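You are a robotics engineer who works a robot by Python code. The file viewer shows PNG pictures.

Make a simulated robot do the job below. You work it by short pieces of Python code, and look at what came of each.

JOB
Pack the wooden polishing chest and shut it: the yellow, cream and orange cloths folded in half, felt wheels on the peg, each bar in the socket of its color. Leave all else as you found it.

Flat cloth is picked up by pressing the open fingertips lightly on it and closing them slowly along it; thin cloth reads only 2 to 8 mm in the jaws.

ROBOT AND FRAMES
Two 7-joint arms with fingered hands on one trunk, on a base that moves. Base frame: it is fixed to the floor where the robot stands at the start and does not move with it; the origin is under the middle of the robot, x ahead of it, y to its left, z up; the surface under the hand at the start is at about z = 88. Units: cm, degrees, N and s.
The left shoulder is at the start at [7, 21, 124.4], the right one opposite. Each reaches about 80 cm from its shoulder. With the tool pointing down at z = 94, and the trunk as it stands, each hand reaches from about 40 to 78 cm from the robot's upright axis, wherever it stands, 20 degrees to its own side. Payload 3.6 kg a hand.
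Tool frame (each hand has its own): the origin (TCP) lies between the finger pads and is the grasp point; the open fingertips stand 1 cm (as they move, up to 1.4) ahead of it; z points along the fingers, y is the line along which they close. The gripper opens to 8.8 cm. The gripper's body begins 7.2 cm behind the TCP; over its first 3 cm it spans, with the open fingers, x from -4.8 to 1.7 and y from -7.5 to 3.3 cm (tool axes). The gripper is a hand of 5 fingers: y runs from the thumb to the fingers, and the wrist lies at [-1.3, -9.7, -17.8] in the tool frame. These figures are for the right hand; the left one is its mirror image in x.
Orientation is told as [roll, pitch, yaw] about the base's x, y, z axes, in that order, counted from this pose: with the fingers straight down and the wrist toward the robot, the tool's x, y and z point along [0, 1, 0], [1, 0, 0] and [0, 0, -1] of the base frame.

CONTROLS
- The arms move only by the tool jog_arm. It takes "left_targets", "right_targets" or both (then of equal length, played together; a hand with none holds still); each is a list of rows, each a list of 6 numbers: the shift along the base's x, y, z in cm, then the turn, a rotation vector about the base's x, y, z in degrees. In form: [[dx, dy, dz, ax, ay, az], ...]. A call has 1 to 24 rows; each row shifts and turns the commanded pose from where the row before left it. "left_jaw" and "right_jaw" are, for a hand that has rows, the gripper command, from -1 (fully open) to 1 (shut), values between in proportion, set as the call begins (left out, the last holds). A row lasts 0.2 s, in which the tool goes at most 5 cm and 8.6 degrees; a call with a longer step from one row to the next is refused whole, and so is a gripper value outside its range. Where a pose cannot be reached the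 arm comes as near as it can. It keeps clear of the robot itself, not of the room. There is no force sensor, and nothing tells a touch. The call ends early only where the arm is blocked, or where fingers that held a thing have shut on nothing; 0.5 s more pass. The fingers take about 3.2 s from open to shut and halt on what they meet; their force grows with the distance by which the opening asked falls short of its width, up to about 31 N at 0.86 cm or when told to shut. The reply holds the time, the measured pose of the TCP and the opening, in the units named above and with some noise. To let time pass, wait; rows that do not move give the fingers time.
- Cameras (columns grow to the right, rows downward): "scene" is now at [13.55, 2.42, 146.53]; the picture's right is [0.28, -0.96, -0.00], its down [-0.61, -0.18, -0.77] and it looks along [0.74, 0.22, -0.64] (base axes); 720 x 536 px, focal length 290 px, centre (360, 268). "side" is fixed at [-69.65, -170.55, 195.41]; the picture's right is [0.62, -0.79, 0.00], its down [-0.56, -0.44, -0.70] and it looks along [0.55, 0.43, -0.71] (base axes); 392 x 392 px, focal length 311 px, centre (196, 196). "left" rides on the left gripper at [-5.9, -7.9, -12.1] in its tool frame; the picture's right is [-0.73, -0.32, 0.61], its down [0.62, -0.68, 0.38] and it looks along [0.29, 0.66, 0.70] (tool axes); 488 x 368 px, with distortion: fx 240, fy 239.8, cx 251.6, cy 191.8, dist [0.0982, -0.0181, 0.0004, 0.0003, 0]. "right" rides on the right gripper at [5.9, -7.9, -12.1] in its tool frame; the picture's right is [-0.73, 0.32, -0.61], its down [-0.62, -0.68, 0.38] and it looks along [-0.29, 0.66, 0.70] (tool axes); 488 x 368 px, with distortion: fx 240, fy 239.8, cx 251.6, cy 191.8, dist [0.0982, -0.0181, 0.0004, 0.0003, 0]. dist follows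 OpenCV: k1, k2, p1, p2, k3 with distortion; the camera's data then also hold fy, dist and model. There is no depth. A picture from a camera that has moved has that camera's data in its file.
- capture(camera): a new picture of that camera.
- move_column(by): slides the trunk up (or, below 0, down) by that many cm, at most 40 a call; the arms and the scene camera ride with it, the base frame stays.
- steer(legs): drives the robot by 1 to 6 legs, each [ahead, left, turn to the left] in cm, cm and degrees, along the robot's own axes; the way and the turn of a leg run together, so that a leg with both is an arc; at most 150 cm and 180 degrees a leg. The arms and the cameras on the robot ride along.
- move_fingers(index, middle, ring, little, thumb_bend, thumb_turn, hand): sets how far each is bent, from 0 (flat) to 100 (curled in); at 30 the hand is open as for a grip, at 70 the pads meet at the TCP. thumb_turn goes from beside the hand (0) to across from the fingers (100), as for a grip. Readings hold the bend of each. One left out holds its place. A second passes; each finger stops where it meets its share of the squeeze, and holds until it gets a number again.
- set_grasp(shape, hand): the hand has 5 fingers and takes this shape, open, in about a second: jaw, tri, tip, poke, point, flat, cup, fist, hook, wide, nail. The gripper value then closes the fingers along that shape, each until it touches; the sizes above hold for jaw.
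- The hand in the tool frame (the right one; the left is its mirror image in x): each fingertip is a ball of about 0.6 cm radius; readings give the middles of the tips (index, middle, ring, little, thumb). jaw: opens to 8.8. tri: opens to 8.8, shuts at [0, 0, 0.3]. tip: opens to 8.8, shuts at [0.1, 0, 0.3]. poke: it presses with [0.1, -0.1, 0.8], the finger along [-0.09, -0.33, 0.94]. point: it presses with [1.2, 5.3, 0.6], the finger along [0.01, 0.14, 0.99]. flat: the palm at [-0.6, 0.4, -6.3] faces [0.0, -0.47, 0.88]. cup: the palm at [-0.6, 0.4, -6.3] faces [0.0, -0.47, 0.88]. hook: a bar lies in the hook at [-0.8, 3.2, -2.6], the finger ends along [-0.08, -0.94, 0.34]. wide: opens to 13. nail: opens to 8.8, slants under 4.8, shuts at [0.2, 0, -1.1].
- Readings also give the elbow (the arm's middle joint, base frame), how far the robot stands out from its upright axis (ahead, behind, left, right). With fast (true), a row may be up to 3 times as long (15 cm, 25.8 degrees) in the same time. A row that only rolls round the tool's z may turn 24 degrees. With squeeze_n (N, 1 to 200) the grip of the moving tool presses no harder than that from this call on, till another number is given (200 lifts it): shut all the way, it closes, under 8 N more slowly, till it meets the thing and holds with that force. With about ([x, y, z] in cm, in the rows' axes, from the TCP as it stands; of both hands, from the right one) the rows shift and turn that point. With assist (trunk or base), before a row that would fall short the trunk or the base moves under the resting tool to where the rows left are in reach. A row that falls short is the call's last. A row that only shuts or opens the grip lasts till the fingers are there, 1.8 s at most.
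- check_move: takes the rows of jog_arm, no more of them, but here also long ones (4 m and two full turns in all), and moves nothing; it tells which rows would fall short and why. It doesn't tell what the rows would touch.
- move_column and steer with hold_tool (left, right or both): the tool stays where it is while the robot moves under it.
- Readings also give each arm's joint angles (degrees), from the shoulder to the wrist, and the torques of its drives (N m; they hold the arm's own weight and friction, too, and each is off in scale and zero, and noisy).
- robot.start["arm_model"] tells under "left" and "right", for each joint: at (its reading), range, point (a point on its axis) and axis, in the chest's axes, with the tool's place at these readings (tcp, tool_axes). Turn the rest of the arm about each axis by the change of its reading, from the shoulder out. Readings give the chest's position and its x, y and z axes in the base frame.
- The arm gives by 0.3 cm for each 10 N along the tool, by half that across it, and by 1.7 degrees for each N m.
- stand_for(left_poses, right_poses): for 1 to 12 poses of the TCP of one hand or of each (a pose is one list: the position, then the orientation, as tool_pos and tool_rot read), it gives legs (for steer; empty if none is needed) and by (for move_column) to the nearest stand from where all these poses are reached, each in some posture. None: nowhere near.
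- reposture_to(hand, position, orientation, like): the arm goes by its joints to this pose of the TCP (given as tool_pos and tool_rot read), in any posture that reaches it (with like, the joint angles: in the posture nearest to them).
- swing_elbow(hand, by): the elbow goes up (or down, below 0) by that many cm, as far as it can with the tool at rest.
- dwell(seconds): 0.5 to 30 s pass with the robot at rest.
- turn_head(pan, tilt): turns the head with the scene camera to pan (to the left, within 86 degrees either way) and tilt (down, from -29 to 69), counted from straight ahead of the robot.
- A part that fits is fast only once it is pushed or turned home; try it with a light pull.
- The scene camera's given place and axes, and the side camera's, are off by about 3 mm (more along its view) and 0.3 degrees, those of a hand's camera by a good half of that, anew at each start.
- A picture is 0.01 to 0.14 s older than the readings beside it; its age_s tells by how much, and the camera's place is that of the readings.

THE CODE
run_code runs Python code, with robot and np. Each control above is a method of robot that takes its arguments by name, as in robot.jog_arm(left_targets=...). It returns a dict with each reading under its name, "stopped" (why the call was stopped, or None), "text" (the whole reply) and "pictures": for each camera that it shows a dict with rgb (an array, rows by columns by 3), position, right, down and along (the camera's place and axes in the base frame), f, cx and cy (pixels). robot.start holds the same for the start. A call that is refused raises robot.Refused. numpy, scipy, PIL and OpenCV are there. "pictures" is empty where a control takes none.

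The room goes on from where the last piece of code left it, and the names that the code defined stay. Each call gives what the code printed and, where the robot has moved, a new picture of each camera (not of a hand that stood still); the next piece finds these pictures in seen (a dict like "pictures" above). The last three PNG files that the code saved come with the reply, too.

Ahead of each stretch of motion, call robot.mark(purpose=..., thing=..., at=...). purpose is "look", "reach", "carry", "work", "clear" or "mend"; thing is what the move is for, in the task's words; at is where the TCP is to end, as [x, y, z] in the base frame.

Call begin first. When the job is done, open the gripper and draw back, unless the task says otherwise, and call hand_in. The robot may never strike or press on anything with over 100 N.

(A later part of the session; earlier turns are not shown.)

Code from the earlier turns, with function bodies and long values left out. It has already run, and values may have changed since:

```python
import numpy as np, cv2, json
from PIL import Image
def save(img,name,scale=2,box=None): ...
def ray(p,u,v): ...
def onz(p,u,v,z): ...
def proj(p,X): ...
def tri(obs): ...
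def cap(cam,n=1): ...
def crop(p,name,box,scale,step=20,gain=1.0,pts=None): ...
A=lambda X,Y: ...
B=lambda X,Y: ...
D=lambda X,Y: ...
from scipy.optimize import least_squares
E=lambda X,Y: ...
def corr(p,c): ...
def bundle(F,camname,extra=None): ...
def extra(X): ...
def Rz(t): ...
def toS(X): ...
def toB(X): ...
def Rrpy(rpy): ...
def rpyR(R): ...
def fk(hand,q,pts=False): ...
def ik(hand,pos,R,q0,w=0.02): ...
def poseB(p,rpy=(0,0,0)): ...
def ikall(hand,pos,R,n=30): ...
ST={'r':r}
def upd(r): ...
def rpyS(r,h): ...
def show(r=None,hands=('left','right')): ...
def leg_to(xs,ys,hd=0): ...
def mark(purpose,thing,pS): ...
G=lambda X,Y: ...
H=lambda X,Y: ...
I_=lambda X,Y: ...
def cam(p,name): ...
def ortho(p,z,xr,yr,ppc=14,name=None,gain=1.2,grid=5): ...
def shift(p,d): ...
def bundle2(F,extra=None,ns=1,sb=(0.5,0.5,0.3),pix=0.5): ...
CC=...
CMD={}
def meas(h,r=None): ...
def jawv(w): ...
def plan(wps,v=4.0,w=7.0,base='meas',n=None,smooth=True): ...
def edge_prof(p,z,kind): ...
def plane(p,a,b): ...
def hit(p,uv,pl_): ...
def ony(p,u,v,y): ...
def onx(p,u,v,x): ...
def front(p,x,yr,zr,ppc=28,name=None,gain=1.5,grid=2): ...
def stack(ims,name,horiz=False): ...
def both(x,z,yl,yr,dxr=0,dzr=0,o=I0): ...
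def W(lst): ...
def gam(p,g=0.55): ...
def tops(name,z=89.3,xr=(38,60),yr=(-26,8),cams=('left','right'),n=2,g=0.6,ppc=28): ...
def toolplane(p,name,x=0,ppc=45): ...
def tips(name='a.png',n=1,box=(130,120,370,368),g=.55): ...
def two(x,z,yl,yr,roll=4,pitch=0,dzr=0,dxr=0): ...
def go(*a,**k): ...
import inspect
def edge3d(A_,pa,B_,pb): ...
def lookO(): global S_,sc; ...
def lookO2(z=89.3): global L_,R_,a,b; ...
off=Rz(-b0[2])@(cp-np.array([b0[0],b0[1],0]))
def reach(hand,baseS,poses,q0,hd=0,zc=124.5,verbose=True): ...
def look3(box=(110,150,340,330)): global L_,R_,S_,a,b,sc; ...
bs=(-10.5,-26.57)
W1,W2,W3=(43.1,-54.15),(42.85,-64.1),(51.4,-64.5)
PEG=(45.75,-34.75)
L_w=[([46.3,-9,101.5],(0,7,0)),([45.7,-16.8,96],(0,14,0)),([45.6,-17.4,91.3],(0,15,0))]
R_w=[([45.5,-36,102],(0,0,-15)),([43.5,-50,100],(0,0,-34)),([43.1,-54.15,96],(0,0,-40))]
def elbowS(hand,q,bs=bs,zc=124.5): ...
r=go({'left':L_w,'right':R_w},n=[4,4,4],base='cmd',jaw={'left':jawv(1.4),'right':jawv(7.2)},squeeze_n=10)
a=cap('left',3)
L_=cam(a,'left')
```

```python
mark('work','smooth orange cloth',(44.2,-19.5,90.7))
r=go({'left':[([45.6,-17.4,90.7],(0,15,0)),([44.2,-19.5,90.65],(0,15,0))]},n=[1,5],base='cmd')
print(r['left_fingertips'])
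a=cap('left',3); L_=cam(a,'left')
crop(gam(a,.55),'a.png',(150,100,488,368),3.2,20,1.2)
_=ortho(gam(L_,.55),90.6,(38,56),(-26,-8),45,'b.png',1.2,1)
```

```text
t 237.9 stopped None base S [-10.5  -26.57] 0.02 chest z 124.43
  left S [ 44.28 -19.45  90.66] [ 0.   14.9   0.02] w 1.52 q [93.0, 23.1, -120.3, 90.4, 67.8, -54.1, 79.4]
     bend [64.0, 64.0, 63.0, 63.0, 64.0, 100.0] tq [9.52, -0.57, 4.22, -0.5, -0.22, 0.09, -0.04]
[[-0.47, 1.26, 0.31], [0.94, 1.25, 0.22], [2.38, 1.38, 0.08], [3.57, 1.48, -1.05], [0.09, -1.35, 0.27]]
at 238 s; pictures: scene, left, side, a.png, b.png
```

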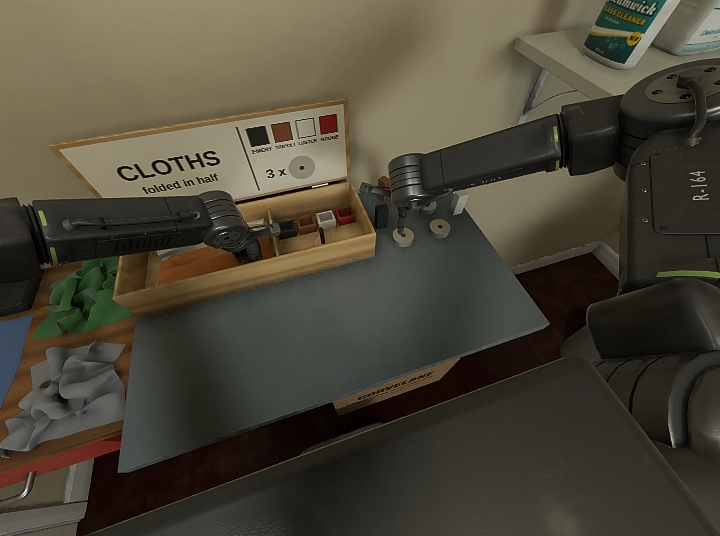

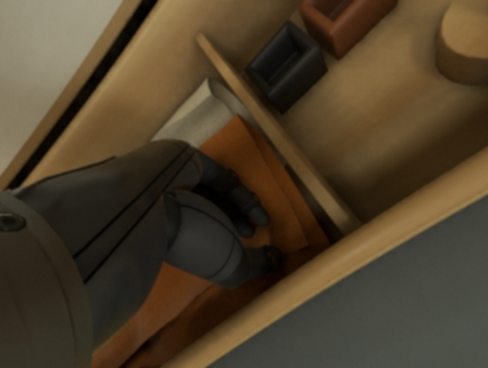

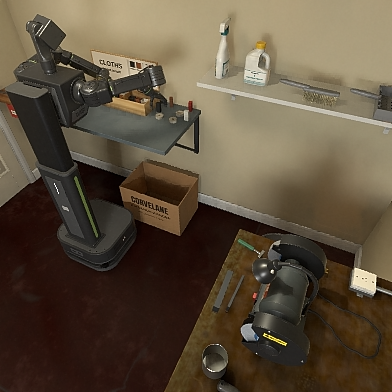

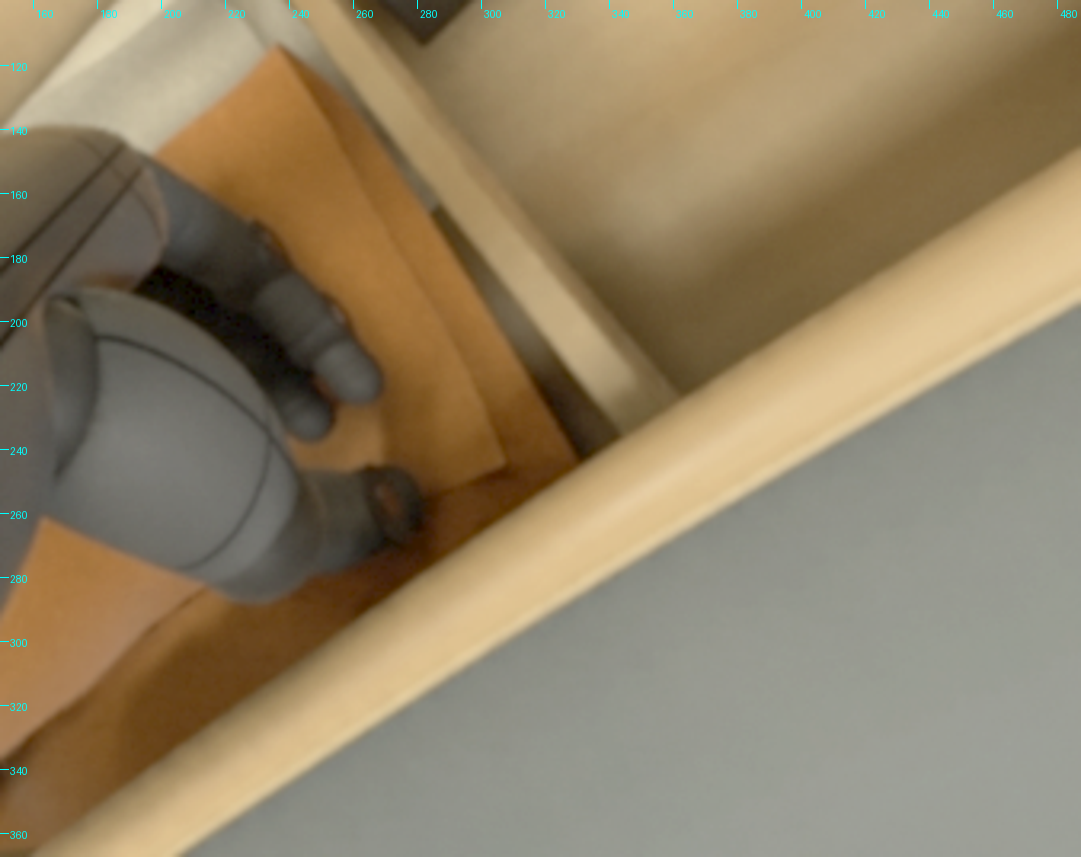

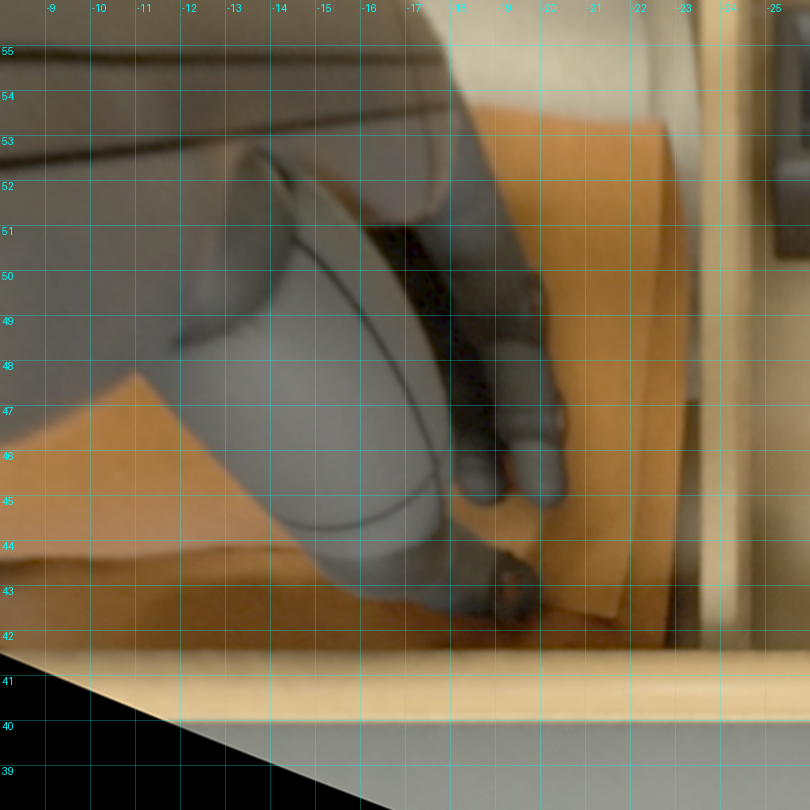

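```python
KC=cap('right',6); CR=cam(KC,'right')
_=ortho(gam(CR,.6),89.7,(38,49),(-60,-48),70,'a.png',1.2,1)
crop(gam(KC,.55),'b.png',(100,40,330,230),5.5,10,1.2)
```

```text
at 238 s; pictures: a.png, b.png
```

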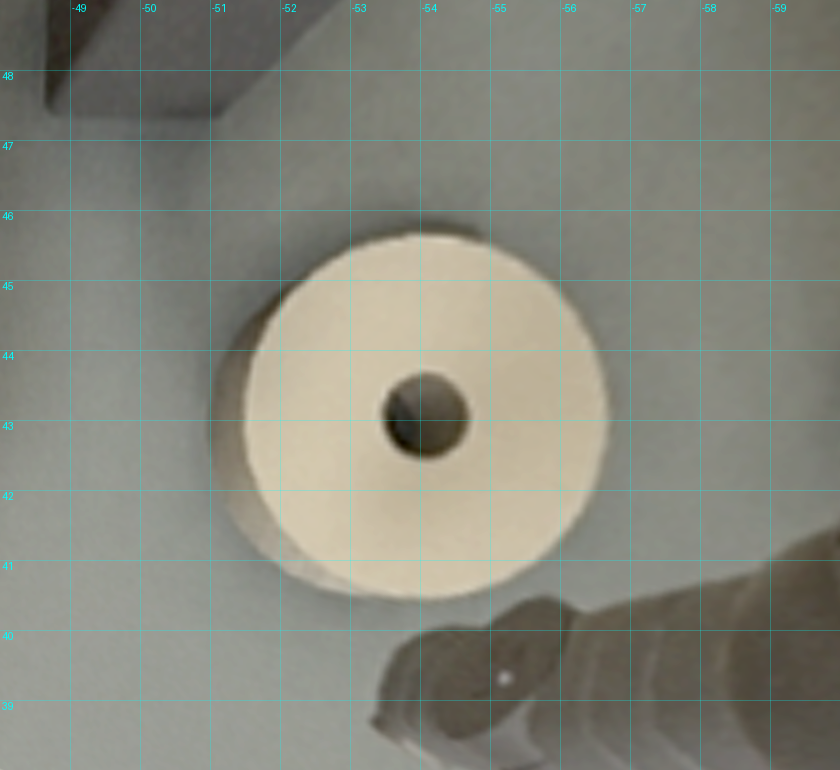

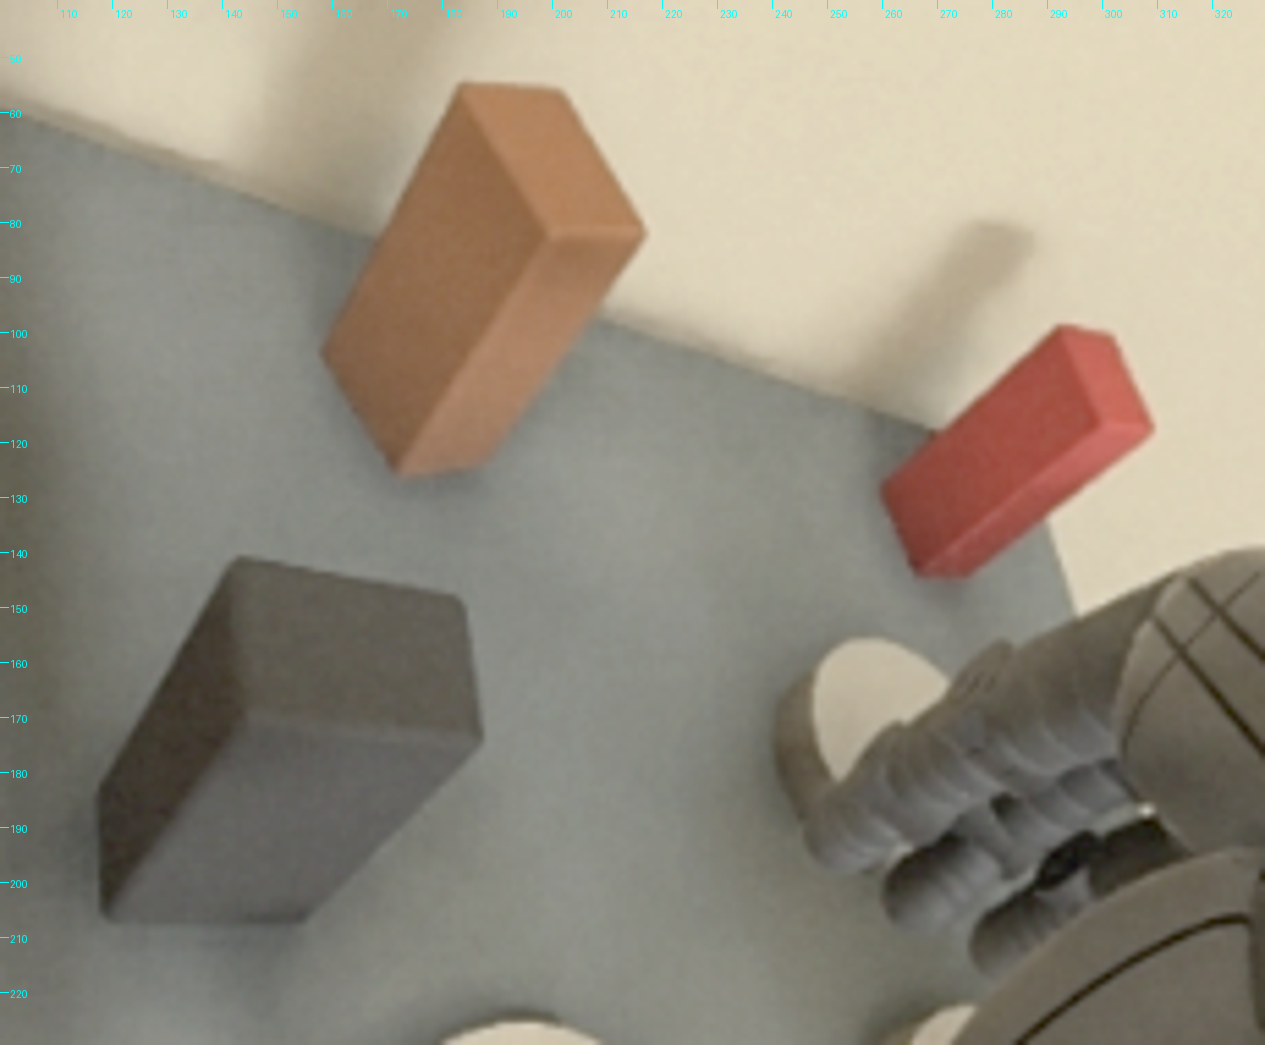

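```python
def tx(yaw): return np.array([-np.sin(np.radians(yaw)),np.cos(np.radians(yaw))])
W1=(43.05,-54.08); yw=-40; g=np.array(W1)+0.4*tx(yw)
mark('reach','felt wheel 1',(*g,89.25))
L_w=[([44.6,-19.3,95],(0,13,0)),([44,-12,102],(0,6,0)),([42,-3,105],(0,0,0))]
R_w=[([*g,93],(0,0,yw)),([*g,90.3],(0,0,yw)),([*g,89.25],(0,0,yw))]
r=go({'left':L_w,'right':R_w},n=[2,3,3],base='cmd')
r=go({'right':[([*g,89.25],(0,0,yw))]},n=[1],base='cmd',jaw=1,squeeze_n=8)
print(r['right_fingertips'])
b=cap('right',3); a=cap('left',3)
crop(gam(b,.55),'a.png',(130,120,370,368),4,10,1.2)
tops('c.png',z=91.0,xr=(38,60),yr=(-26,8),cams=('left',),n=3,g=.55,ppc=30);
```

```text
t 240.1 stopped None base S [-10.5  -26.57] 0.02 chest z 124.56
  left S [ 42.05  -2.92 104.97] [-0.1   0.1  -0.08] w 1.36 q [113.4, 60.5, -121.3, 118.6, 59.4, -57.0, 69.2]
     bend [63.0, 64.0, 63.0, 63.0, 63.0, 100.0] tq [7.29, -2.91, 4.79, -0.25, -0.33, 0.04, 0.05]
  right S [ 43.33 -53.58  89.2 ] [ -0.1    0.   -40.18] w 7.14 q [94.6, 43.0, -129.7, 103.0, -135.4, 67.6, -58.7]
     bend [37.0, 38.0, 38.0, 38.0, 38.0, 98.0] tq [11.92, 0.53, 4.92, 0.09, -0.44, 0.33, 0.04]
t 243.0 stopped None base S [-10.5  -26.57] 0.02 chest z 124.56
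  right S [ 43.3  -53.56  89.25] [ -0.1   -0.1  -40.18] w 4.21 q [94.6, 43.0, -129.7, 103.1, -135.4, 67.6, -58.7]
     bend [53.0, 49.0, 54.0, 57.0, 50.0, 100.0] tq [10.76, 0.55, 4.66, -0.32, -0.41, 0.18, 0.02]
[[0.58, 2.51, 0.39], [-0.95, 2.85, 0.3], [-2.26, 2.33, -0.08], [-3.7, 2.26, -1.03], [0.01, -3.0, 0.28]]
at 243 s; pictures: scene, right, left, side, a.png, c.png
```

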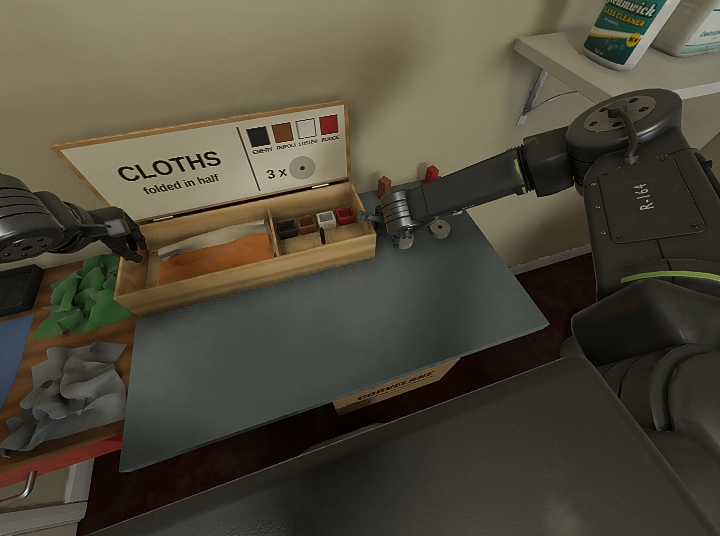

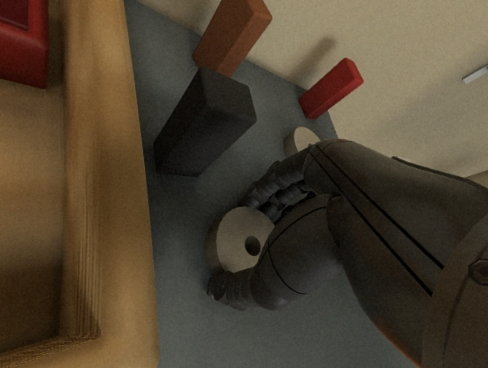

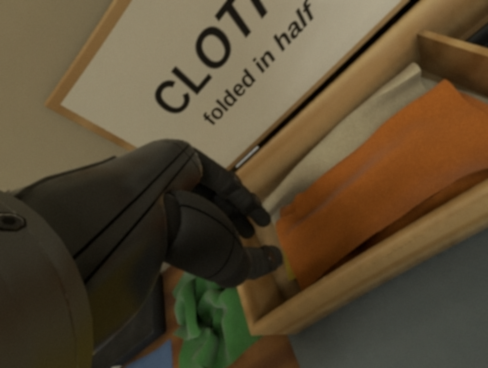

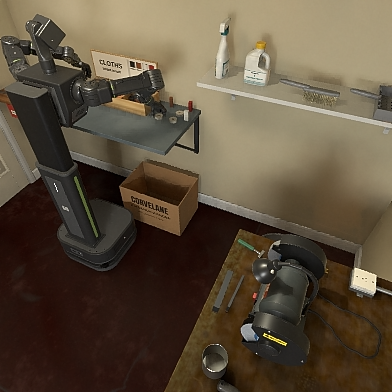

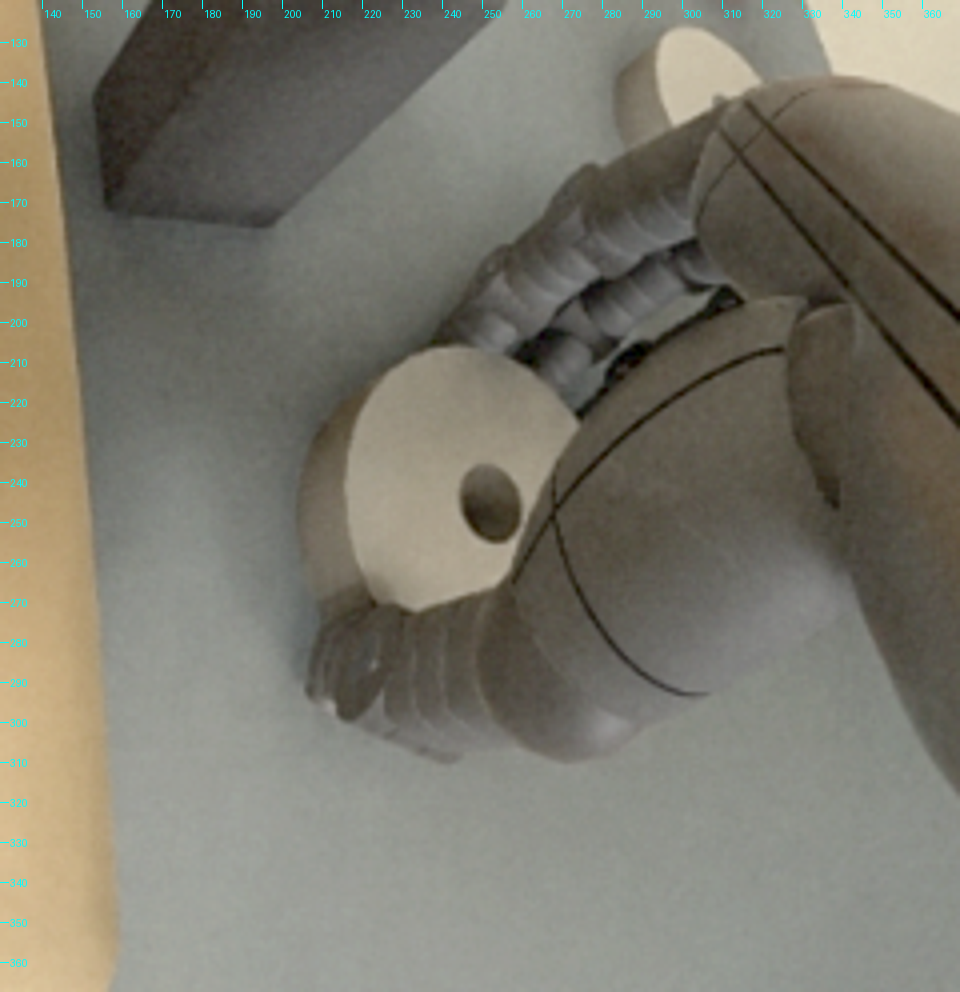

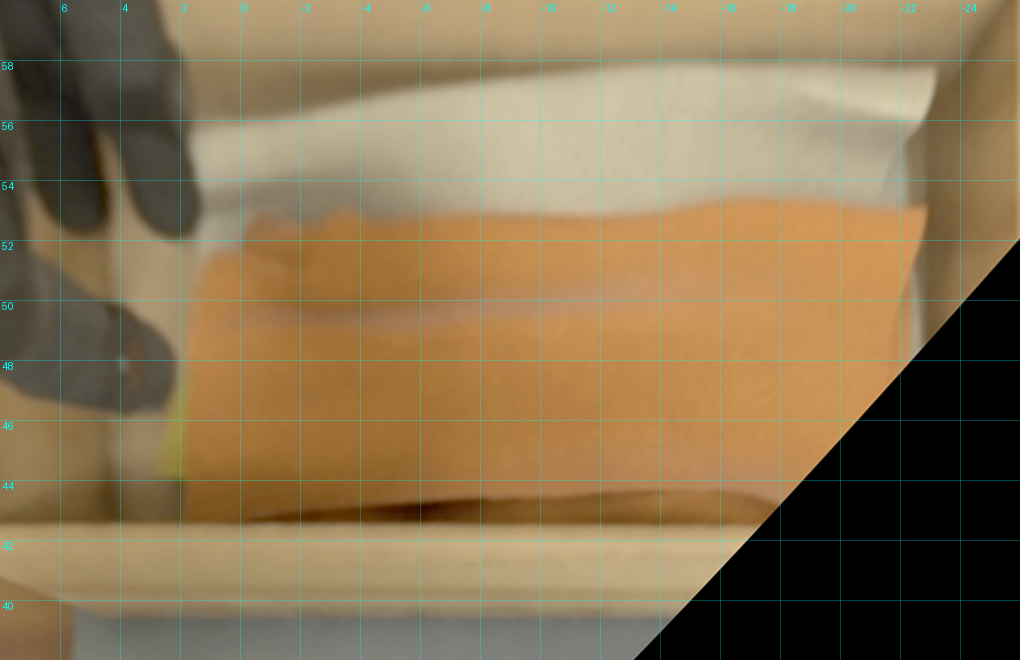

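```python
def measS(h='right',r=None):
    r=r or ST['r']; return toS(r[h+'_tool_pos']),Rrpy(rpyS(r,h))
def toolcam(p,h='right'):
    """camera of picture p expressed with tool pose derived from the picture itself"""
    return p
def hole(p,z,c,rad=1.1,ppc=60,name=None):
    im,X,Y=ortho(p,z,(c[0]-3.2,c[0]+3.2),(c[1]-3.2,c[1]+3.2),ppc,name,1.8,1)
    g=cv2.GaussianBlur(im.astype(float).mean(2),(0,0),1.5)
    c=np.array(c,float)
    for it in range(3):
        pts=[]
        for t in np.linspace(0,2*np.pi,48,endpoint=False):
            rr=np.linspace(0.3,0.95,66); xs=c[0]+rr*np.cos(t); ys=c[1]+rr*np.sin(t)
            v=map_coordinates(g,[(X[0,0]-xs)*ppc,(Y[0,0]-ys)*ppc],order=1)
            d=np.gradient(v); k=np.argmax(d); pts.append((xs[k],ys[k],d[k]))
        pts=np.array(pts)
        s=least_squares(lambda q:np.hypot(pts[:,0]-q[0],pts[:,1]-q[1])-q[2],[c[0],c[1],.62],loss='cauchy',f_scale=.02); c=s.x[:2]
    return s.x
from scipy.ndimage import map_coordinates
R_=cam(b,'right'); hx=hole(R_,89.7,W1,name='a.png'); print(hx)
p0,R0=measS(); HT=R0.T@(np.array([hx[0],hx[1],89.7])-p0); print('hole in tool',HT)
def tcp_for(pt,rpy,T): return np.array(pt,float)-Rrpy(rpy)@T
tgt=tcp_for((*PEG,99.2),(0,0,yw),HT); print(tgt)
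mark('carry','felt wheel 1',tcp_for((*PEG,92.9),(0,0,yw),HT))
r=go({'right':[([43.4,-53.3,95],(0,0,yw)),([44.3,-47,100.3],(0,0,yw)),(tgt+[0,-1.5,1.0],(0,0,yw)),(tgt,(0,0,yw))]},n=[3,3,4,2])
print(r['right_fingertips'])
b=cap('right',4); R_=cam(b,'right'); sc=cap('scene',3); S_=cam(sc,'scene')
crop(gam(b,.55),'b.png',(130,160,330,340),6,10,1.2,pts=proj(R_,np.array([toB([*PEG,96.3]),toB([*PEG,91.15])]))-0)
crop(gam(sc,.7),'c.png',(265,170,385,260),9,10,1.2)
```

```text
[ 42.56 -53.8    0.61]
hole in tool [-0.66 -0.4  -0.45]
[ 46.47 -35.04  98.75]
t 246.7 stopped None base S [-10.5  -26.57] 0.02 chest z 124.58
  right S [ 46.42 -35.15  98.76] [  0.1    0.1  -39.78] w 4.21 q [107.7, 12.3, -128.4, 92.9, -107.7, 73.4, -55.0]
     bend [53.0, 49.0, 54.0, 57.0, 50.0, 100.0] tq [13.33, 1.26, 4.71, -1.71, -0.38, 0.28, 0.0]
[[0.48, 2.54, 0.41], [-0.95, 2.85, 0.3], [-2.26, 2.33, -0.08], [-3.7, 2.26, -1.03], [0.01, -3.0, 0.28]]
at 247 s; pictures: scene, right, side, a.png, b.png, c.png
```

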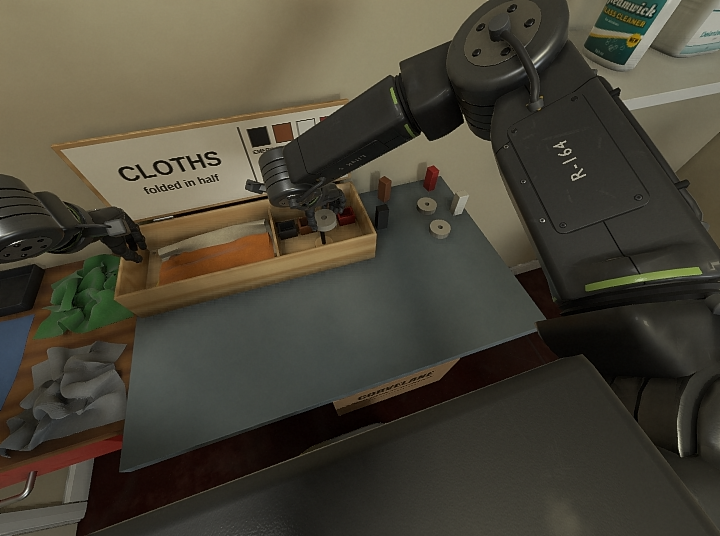

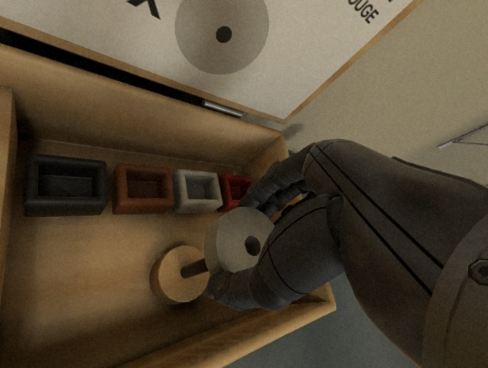

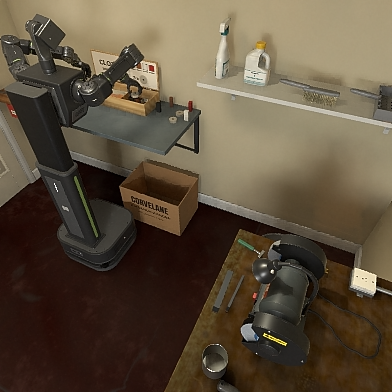

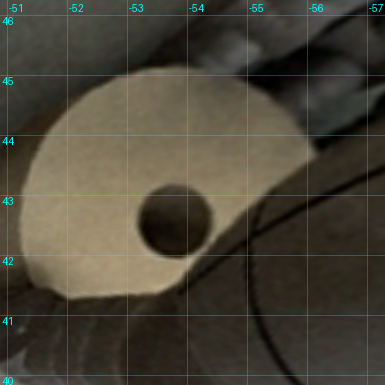

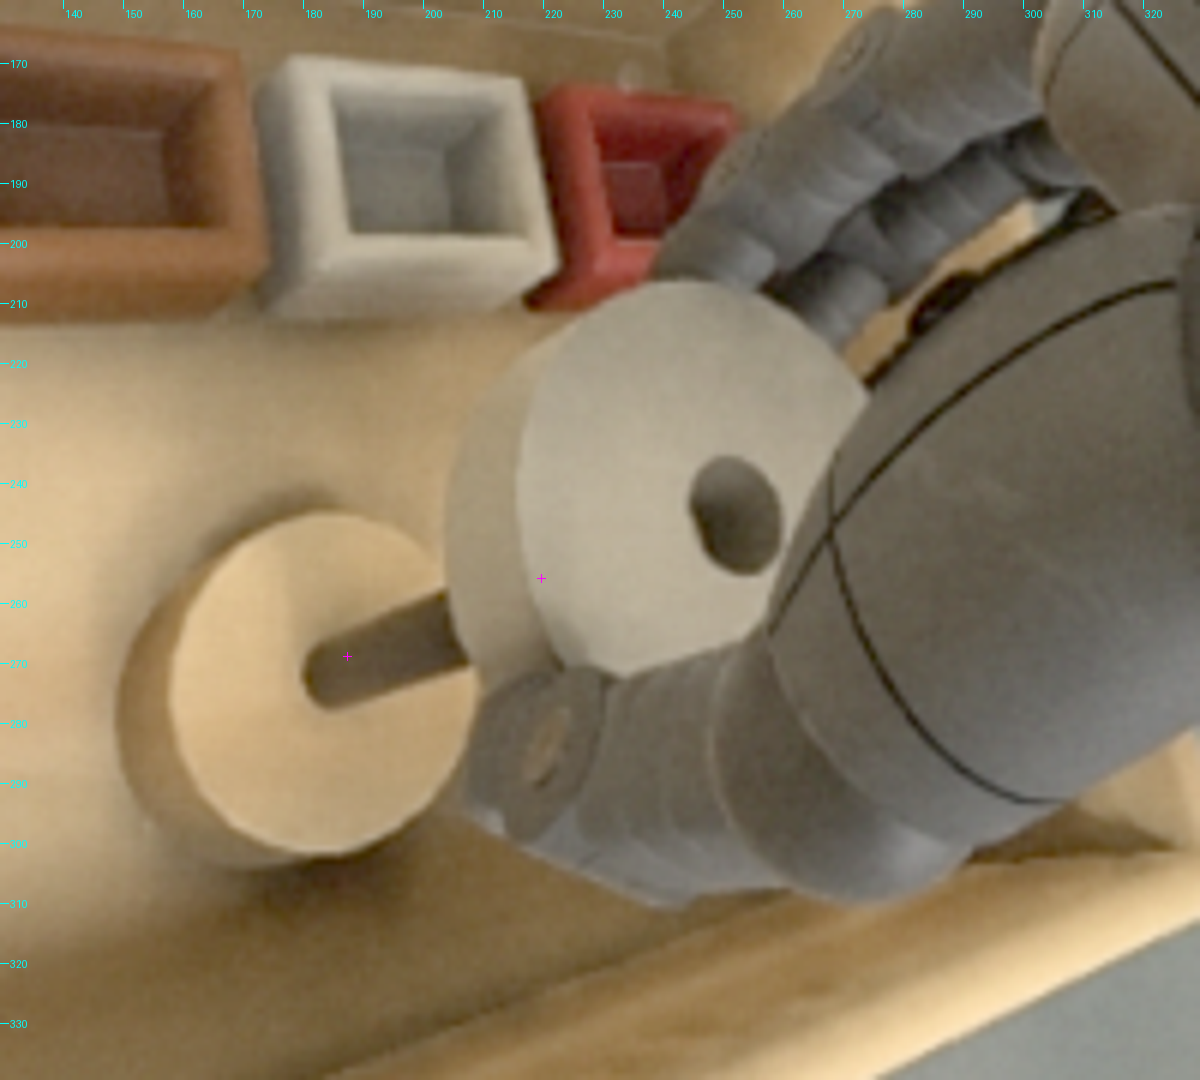

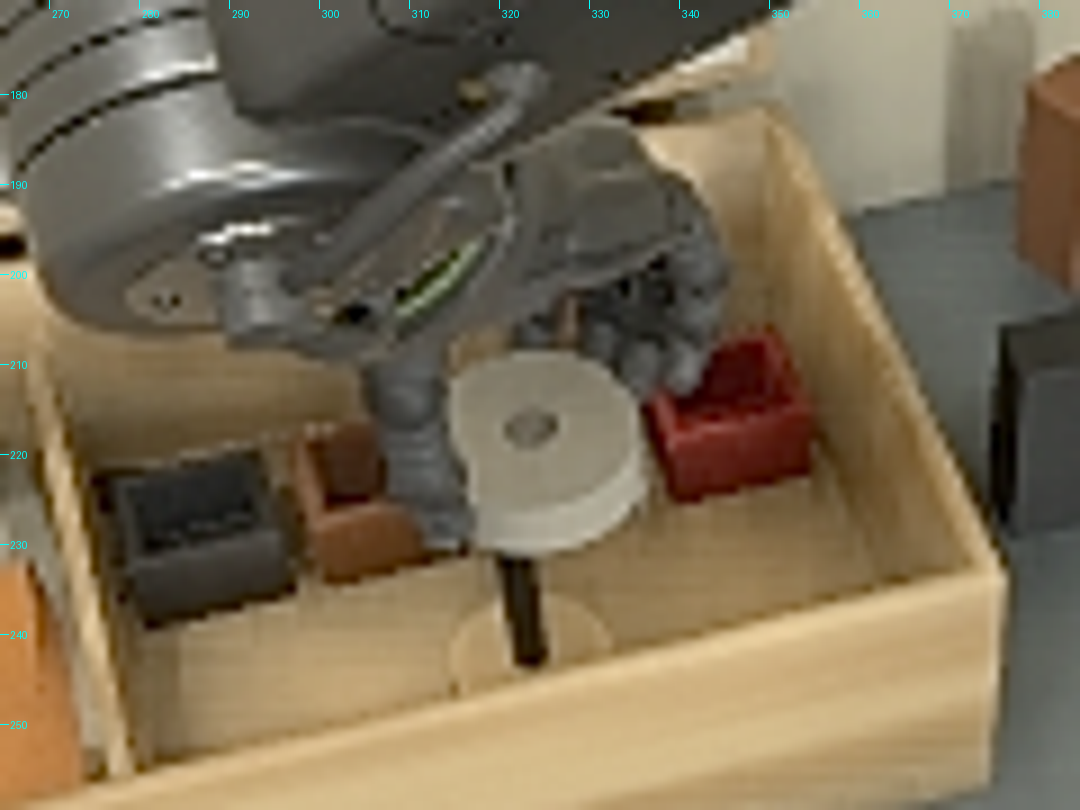

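```python
sc=cap('scene',6); S_=cam(sc,'scene'); b=cap('right',6); R_=cam(b,'right')
ims=[]
for p in (R_,S_):
    _=ortho(gam(p,.6),91.15,(42,49.5),(-38.5,-31),70,'a.png',1.2,.5); ims.append(Image.open('a.png').copy())
stack(ims,'a.png',True)
ims=[]
for p in (R_,S_):
    _=ortho(gam(p,.6),99.2,(42,49.5),(-38.5,-31),70,'b.png',1.2,.5); ims.append(Image.open('b.png').copy())
stack(ims,'b.png',True)
print(hole(R_,99.2,PEG))
print(toS(R_['position']),toS(S_['position']), toS(b['position']), toS(sc['position']))
print(CC)
```

```text
[ 45.7  -35.4    0.61]
[ 44.04 -25.6  110.85] [  2.02 -29.3  144.37] [ 44.07 -25.48 110.92] [  1.98 -28.92 144.45]
{'scene': array([ 0.36, -0.09,  0.15,  0.26,  0.16, -0.08]), 'side': array([-0.02,  0.  ,  0.1 , -0.04, -0.12,  0.12]), 'right': array([0.05, 0.06, 0.12, 0.02, 0.06, 0.13]), 'left': array([-0.05,  0.1 ,  0.  , -0.09, -0.11,  0.04])}
at 247 s; pictures: a.png, b.png
```

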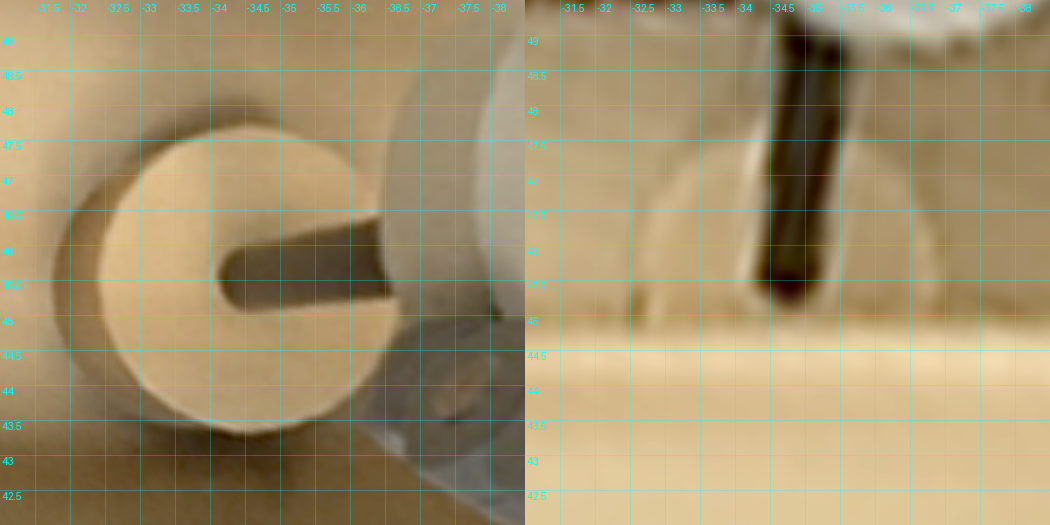

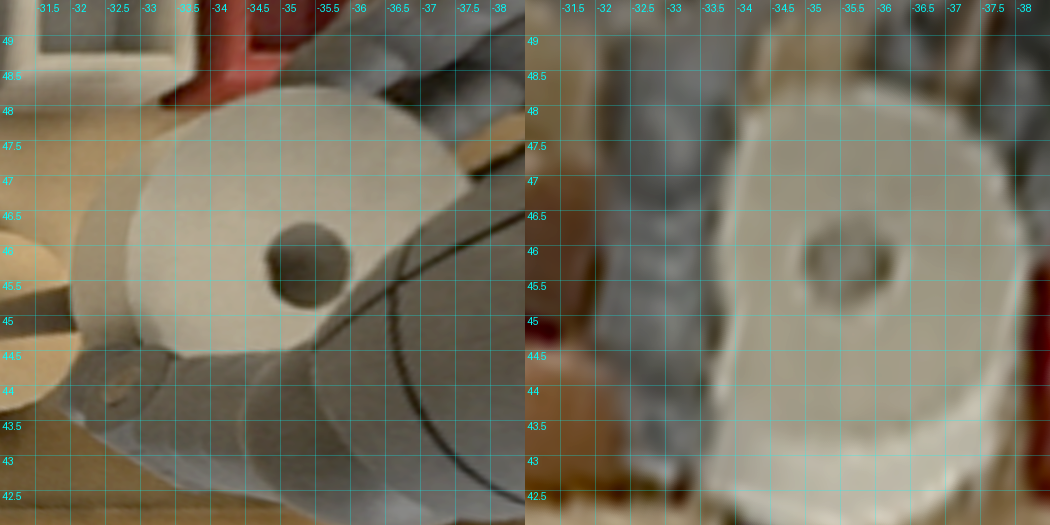

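```python
print(PEG,yw,HT,p0,R0.round(3),Rrpy((0,0,yw)).round(3),tcp_for((*PEG,99.2),(0,0,yw),HT),sep='\n')
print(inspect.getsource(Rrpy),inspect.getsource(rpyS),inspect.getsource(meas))
print(measS(), tgt)
```

```text
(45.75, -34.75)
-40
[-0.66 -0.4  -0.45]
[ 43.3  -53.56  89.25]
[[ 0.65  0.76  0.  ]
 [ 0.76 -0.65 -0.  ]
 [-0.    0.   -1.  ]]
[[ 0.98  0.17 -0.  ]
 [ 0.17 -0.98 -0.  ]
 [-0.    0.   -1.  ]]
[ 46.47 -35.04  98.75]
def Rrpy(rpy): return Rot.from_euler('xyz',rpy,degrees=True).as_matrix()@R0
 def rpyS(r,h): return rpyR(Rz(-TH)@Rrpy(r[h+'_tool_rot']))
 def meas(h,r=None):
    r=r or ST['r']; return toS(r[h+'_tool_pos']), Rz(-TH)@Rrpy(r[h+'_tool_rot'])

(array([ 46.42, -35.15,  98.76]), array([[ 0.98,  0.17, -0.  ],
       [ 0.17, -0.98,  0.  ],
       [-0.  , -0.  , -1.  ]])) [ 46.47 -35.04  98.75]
at 247 s; pictures: none, as the robot has not moved
```

```python
R0=np.array([[0.,1,0],[1,0,0],[0,0,-1]])
print(Rrpy((0,0,-40)).round(2), rpyS(ST['r'],'right'))
import types
used=set()
for nme,f in list(globals().items()):
    if isinstance(f,types.FunctionType) and f.__globals__ is globals():
        def names(c):
            s=set(c.co_names)
            for k in c.co_consts:
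                if isinstance(k,types.CodeType): s|=names(k)
            return s
        for n_ in names(f.__code__):
            if n_ in globals() and not callable(globals()[n_]) and not isinstance(globals()[n_],types.ModuleType): used.add((n_,nme))
from collections import defaultdict
dd=defaultdict(list)
for n_,f in used: dd[n_].append(f)
print(dict(dd))
CMD.clear()
```

```text
[[ 0.64  0.77  0.  ]
 [ 0.77 -0.64  0.  ]
 [ 0.    0.   -1.  ]] [  0.1    0.1  -39.78]
{'AM': ['fk', 'ik'], 'b': ['look3', 'lookO2'], 'sc1': ['B', 'A'], 'TH': ['leg_to', 'ortho', 'poseB', 'show', 'meas', 'front', 'rpyS', 'toB', 'toS'], 'R0': ['rpyR', 'Rrpy'], 'x': ['bundle', 'hole', 'bundle2', 'ik'], 'flat': ['extra'], 'sc': ['look3', 'lookO'], 'R_': ['lookO2', 'look3'], 'a': ['lookO2', 'look3'], 'standof': ['bundle2'], 'S_': ['lookO', 'look3'], 'ST': ['leg_to', 'upd', 'show', 'meas', 'measS'], 'L_': ['lookO2', 'look3'], 'rng': ['ikall'], 'sd1': ['E'], 'off': ['elbowS', 'reach'], 'SIG': ['bundle', 'bundle2'], 'robot': ['mark', 'cap', '_go'], 'rim': ['extra'], 'tc': ['toolplane'], 'lh2': ['I_'], 'rh2': ['H'], 'sc2': ['G'], 'CC': ['cam'], 'CMD': ['_go', 'go', 'plan'], 'rg': ['ikall'], 'P0': ['D'], 'camname': ['bundle2']}
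at 247 s; pictures: none, as the robot has not moved
```

```python
PEG=(45.53,-34.58)
pm,Rm=meas('right'); t=pm[:2]+np.array([-0.17,0.83])
r=go({'right':[([*t,98.3],(0,0,yw)),([*t,96.3],(0,0,yw)),([*t,92.5],(0,0,yw))]},n=[2,3,4])
print(r['right_fingertips'])
b=cap('right',3); R_=cam(b,'right')
crop(gam(b,.55),'a.png',(130,160,330,340),5,10,1.2)
print(hole(R_,92.95,PEG,name='b.png'))
```

```text
t 249.0 stopped None base S [-10.5  -26.57] 0.02 chest z 124.58
  right S [ 46.31 -34.32  92.53] [  0.     0.1  -39.78] w 4.21 q [99.8, 8.7, -130.9, 87.8, -112.5, 70.7, -51.1]
     bend [52.0, 49.0, 54.0, 57.0, 50.0, 100.0] tq [13.09, 0.58, 4.32, -1.07, -0.44, 0.26, 0.04]
[[0.4, 2.47, 0.41], [-0.79, 2.91, 0.44], [-2.26, 2.33, -0.08], [-3.7, 2.26, -1.03], [-0.02, -2.99, 0.31]]
[ 45.54 -34.64   0.62]
at 249 s; pictures: scene, right, side, a.png, b.png
```

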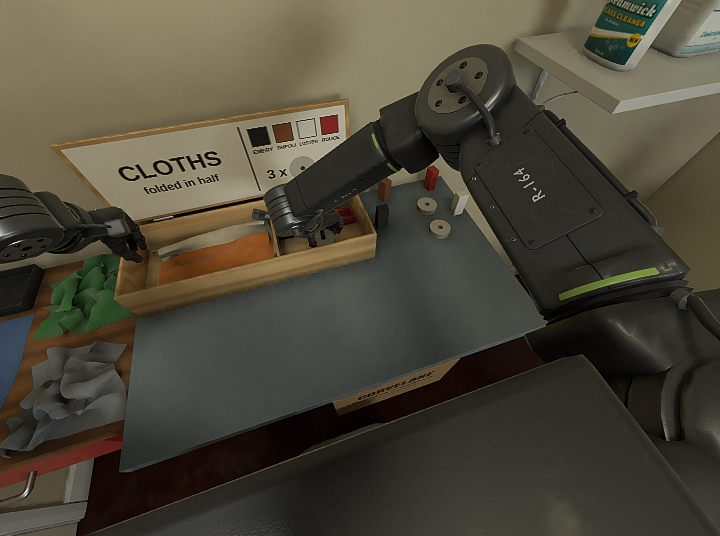

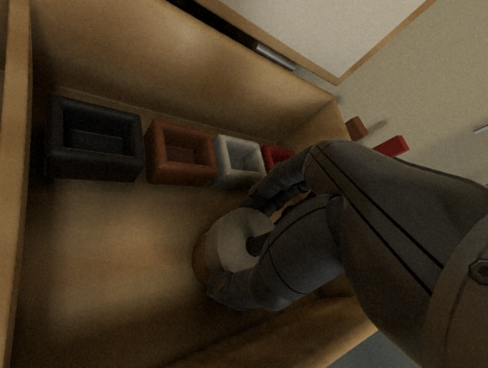

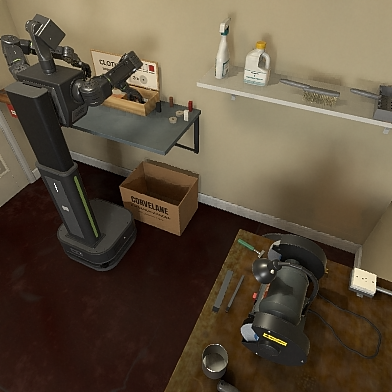

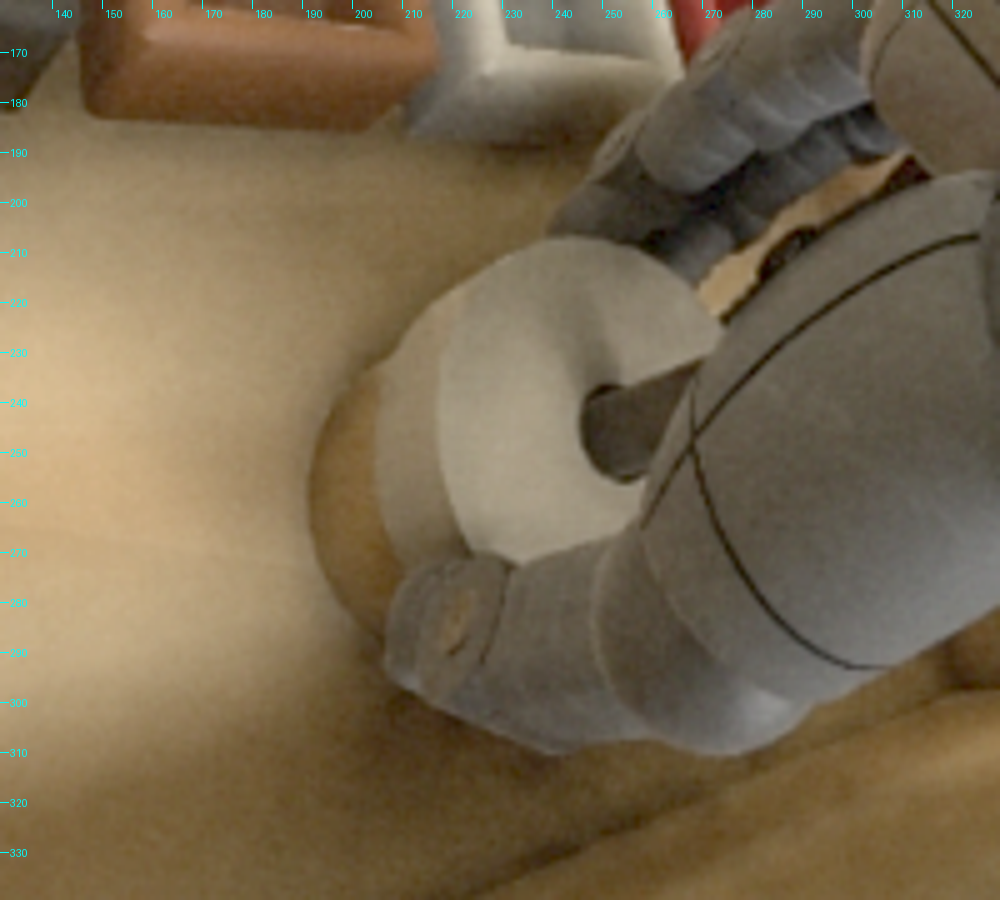

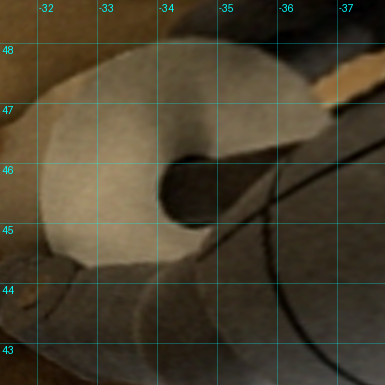

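```python
mark('clear','felt wheel 1',(*t,99.5))
r=go({'right':[([*t,92.5],(0,0,yw))]},n=[1],jaw=jawv(6.7),squeeze_n=8)
W2=(42.82,-64.05); y2=-50; g=np.array(W2)+0.45*tx(y2)
mark('reach','felt wheel 2',(*g,89.25))
R_w=[([t[0],t[1]-0.3,98.3],(0,0,yw)),([45.5,-42,101],(0,0,-42)),([43.6,-59.5,99.5],(0,0,-48)),([*g,94],(0,0,y2)),([*g,89.25],(0,0,y2))]
r=go({'right':R_w},n=[3,3,4,3,3])
b=cap('right',3); R_=cam(b,'right')
print(hole(R_,89.7,W2,name='b.png'))
crop(gam(b,.55),'a.png',(100,60,400,368),3.5,10,1.2)
crop(gam(cap('scene',3),.7),'c.png',(265,160,485,270),5,10,1.2)
```

```text
t 249.7 stopped None base S [-10.5  -26.57] 0.02 chest z 124.58
  right S [ 46.23 -34.33  92.48] [ -0.1    0.1  -40.28] w 4.76 q [99.7, 8.5, -130.9, 87.7, -112.3, 71.0, -50.8]
     bend [50.0, 48.0, 52.0, 55.0, 48.0, 99.0] tq [13.65, 0.45, 4.56, -1.26, -0.28, 0.37, -0.01]
t 254.3 stopped None base S [-10.5  -26.57] 0.02 chest z 124.68
  right S [ 43.21 -63.79  89.27] [  0.1   -0.2  -50.18] w 6.9 q [92.7, 54.7, -127.1, 98.0, -135.4, 65.3, -64.3]
     bend [39.0, 39.0, 40.0, 41.0, 39.0, 98.0] tq [10.28, -0.46, 5.19, -0.07, -0.37, 0.26, 0.02]
[ 42.8  -63.95   0.61]
at 254 s; pictures: scene, right, side, b.png, a.png, c.png
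```

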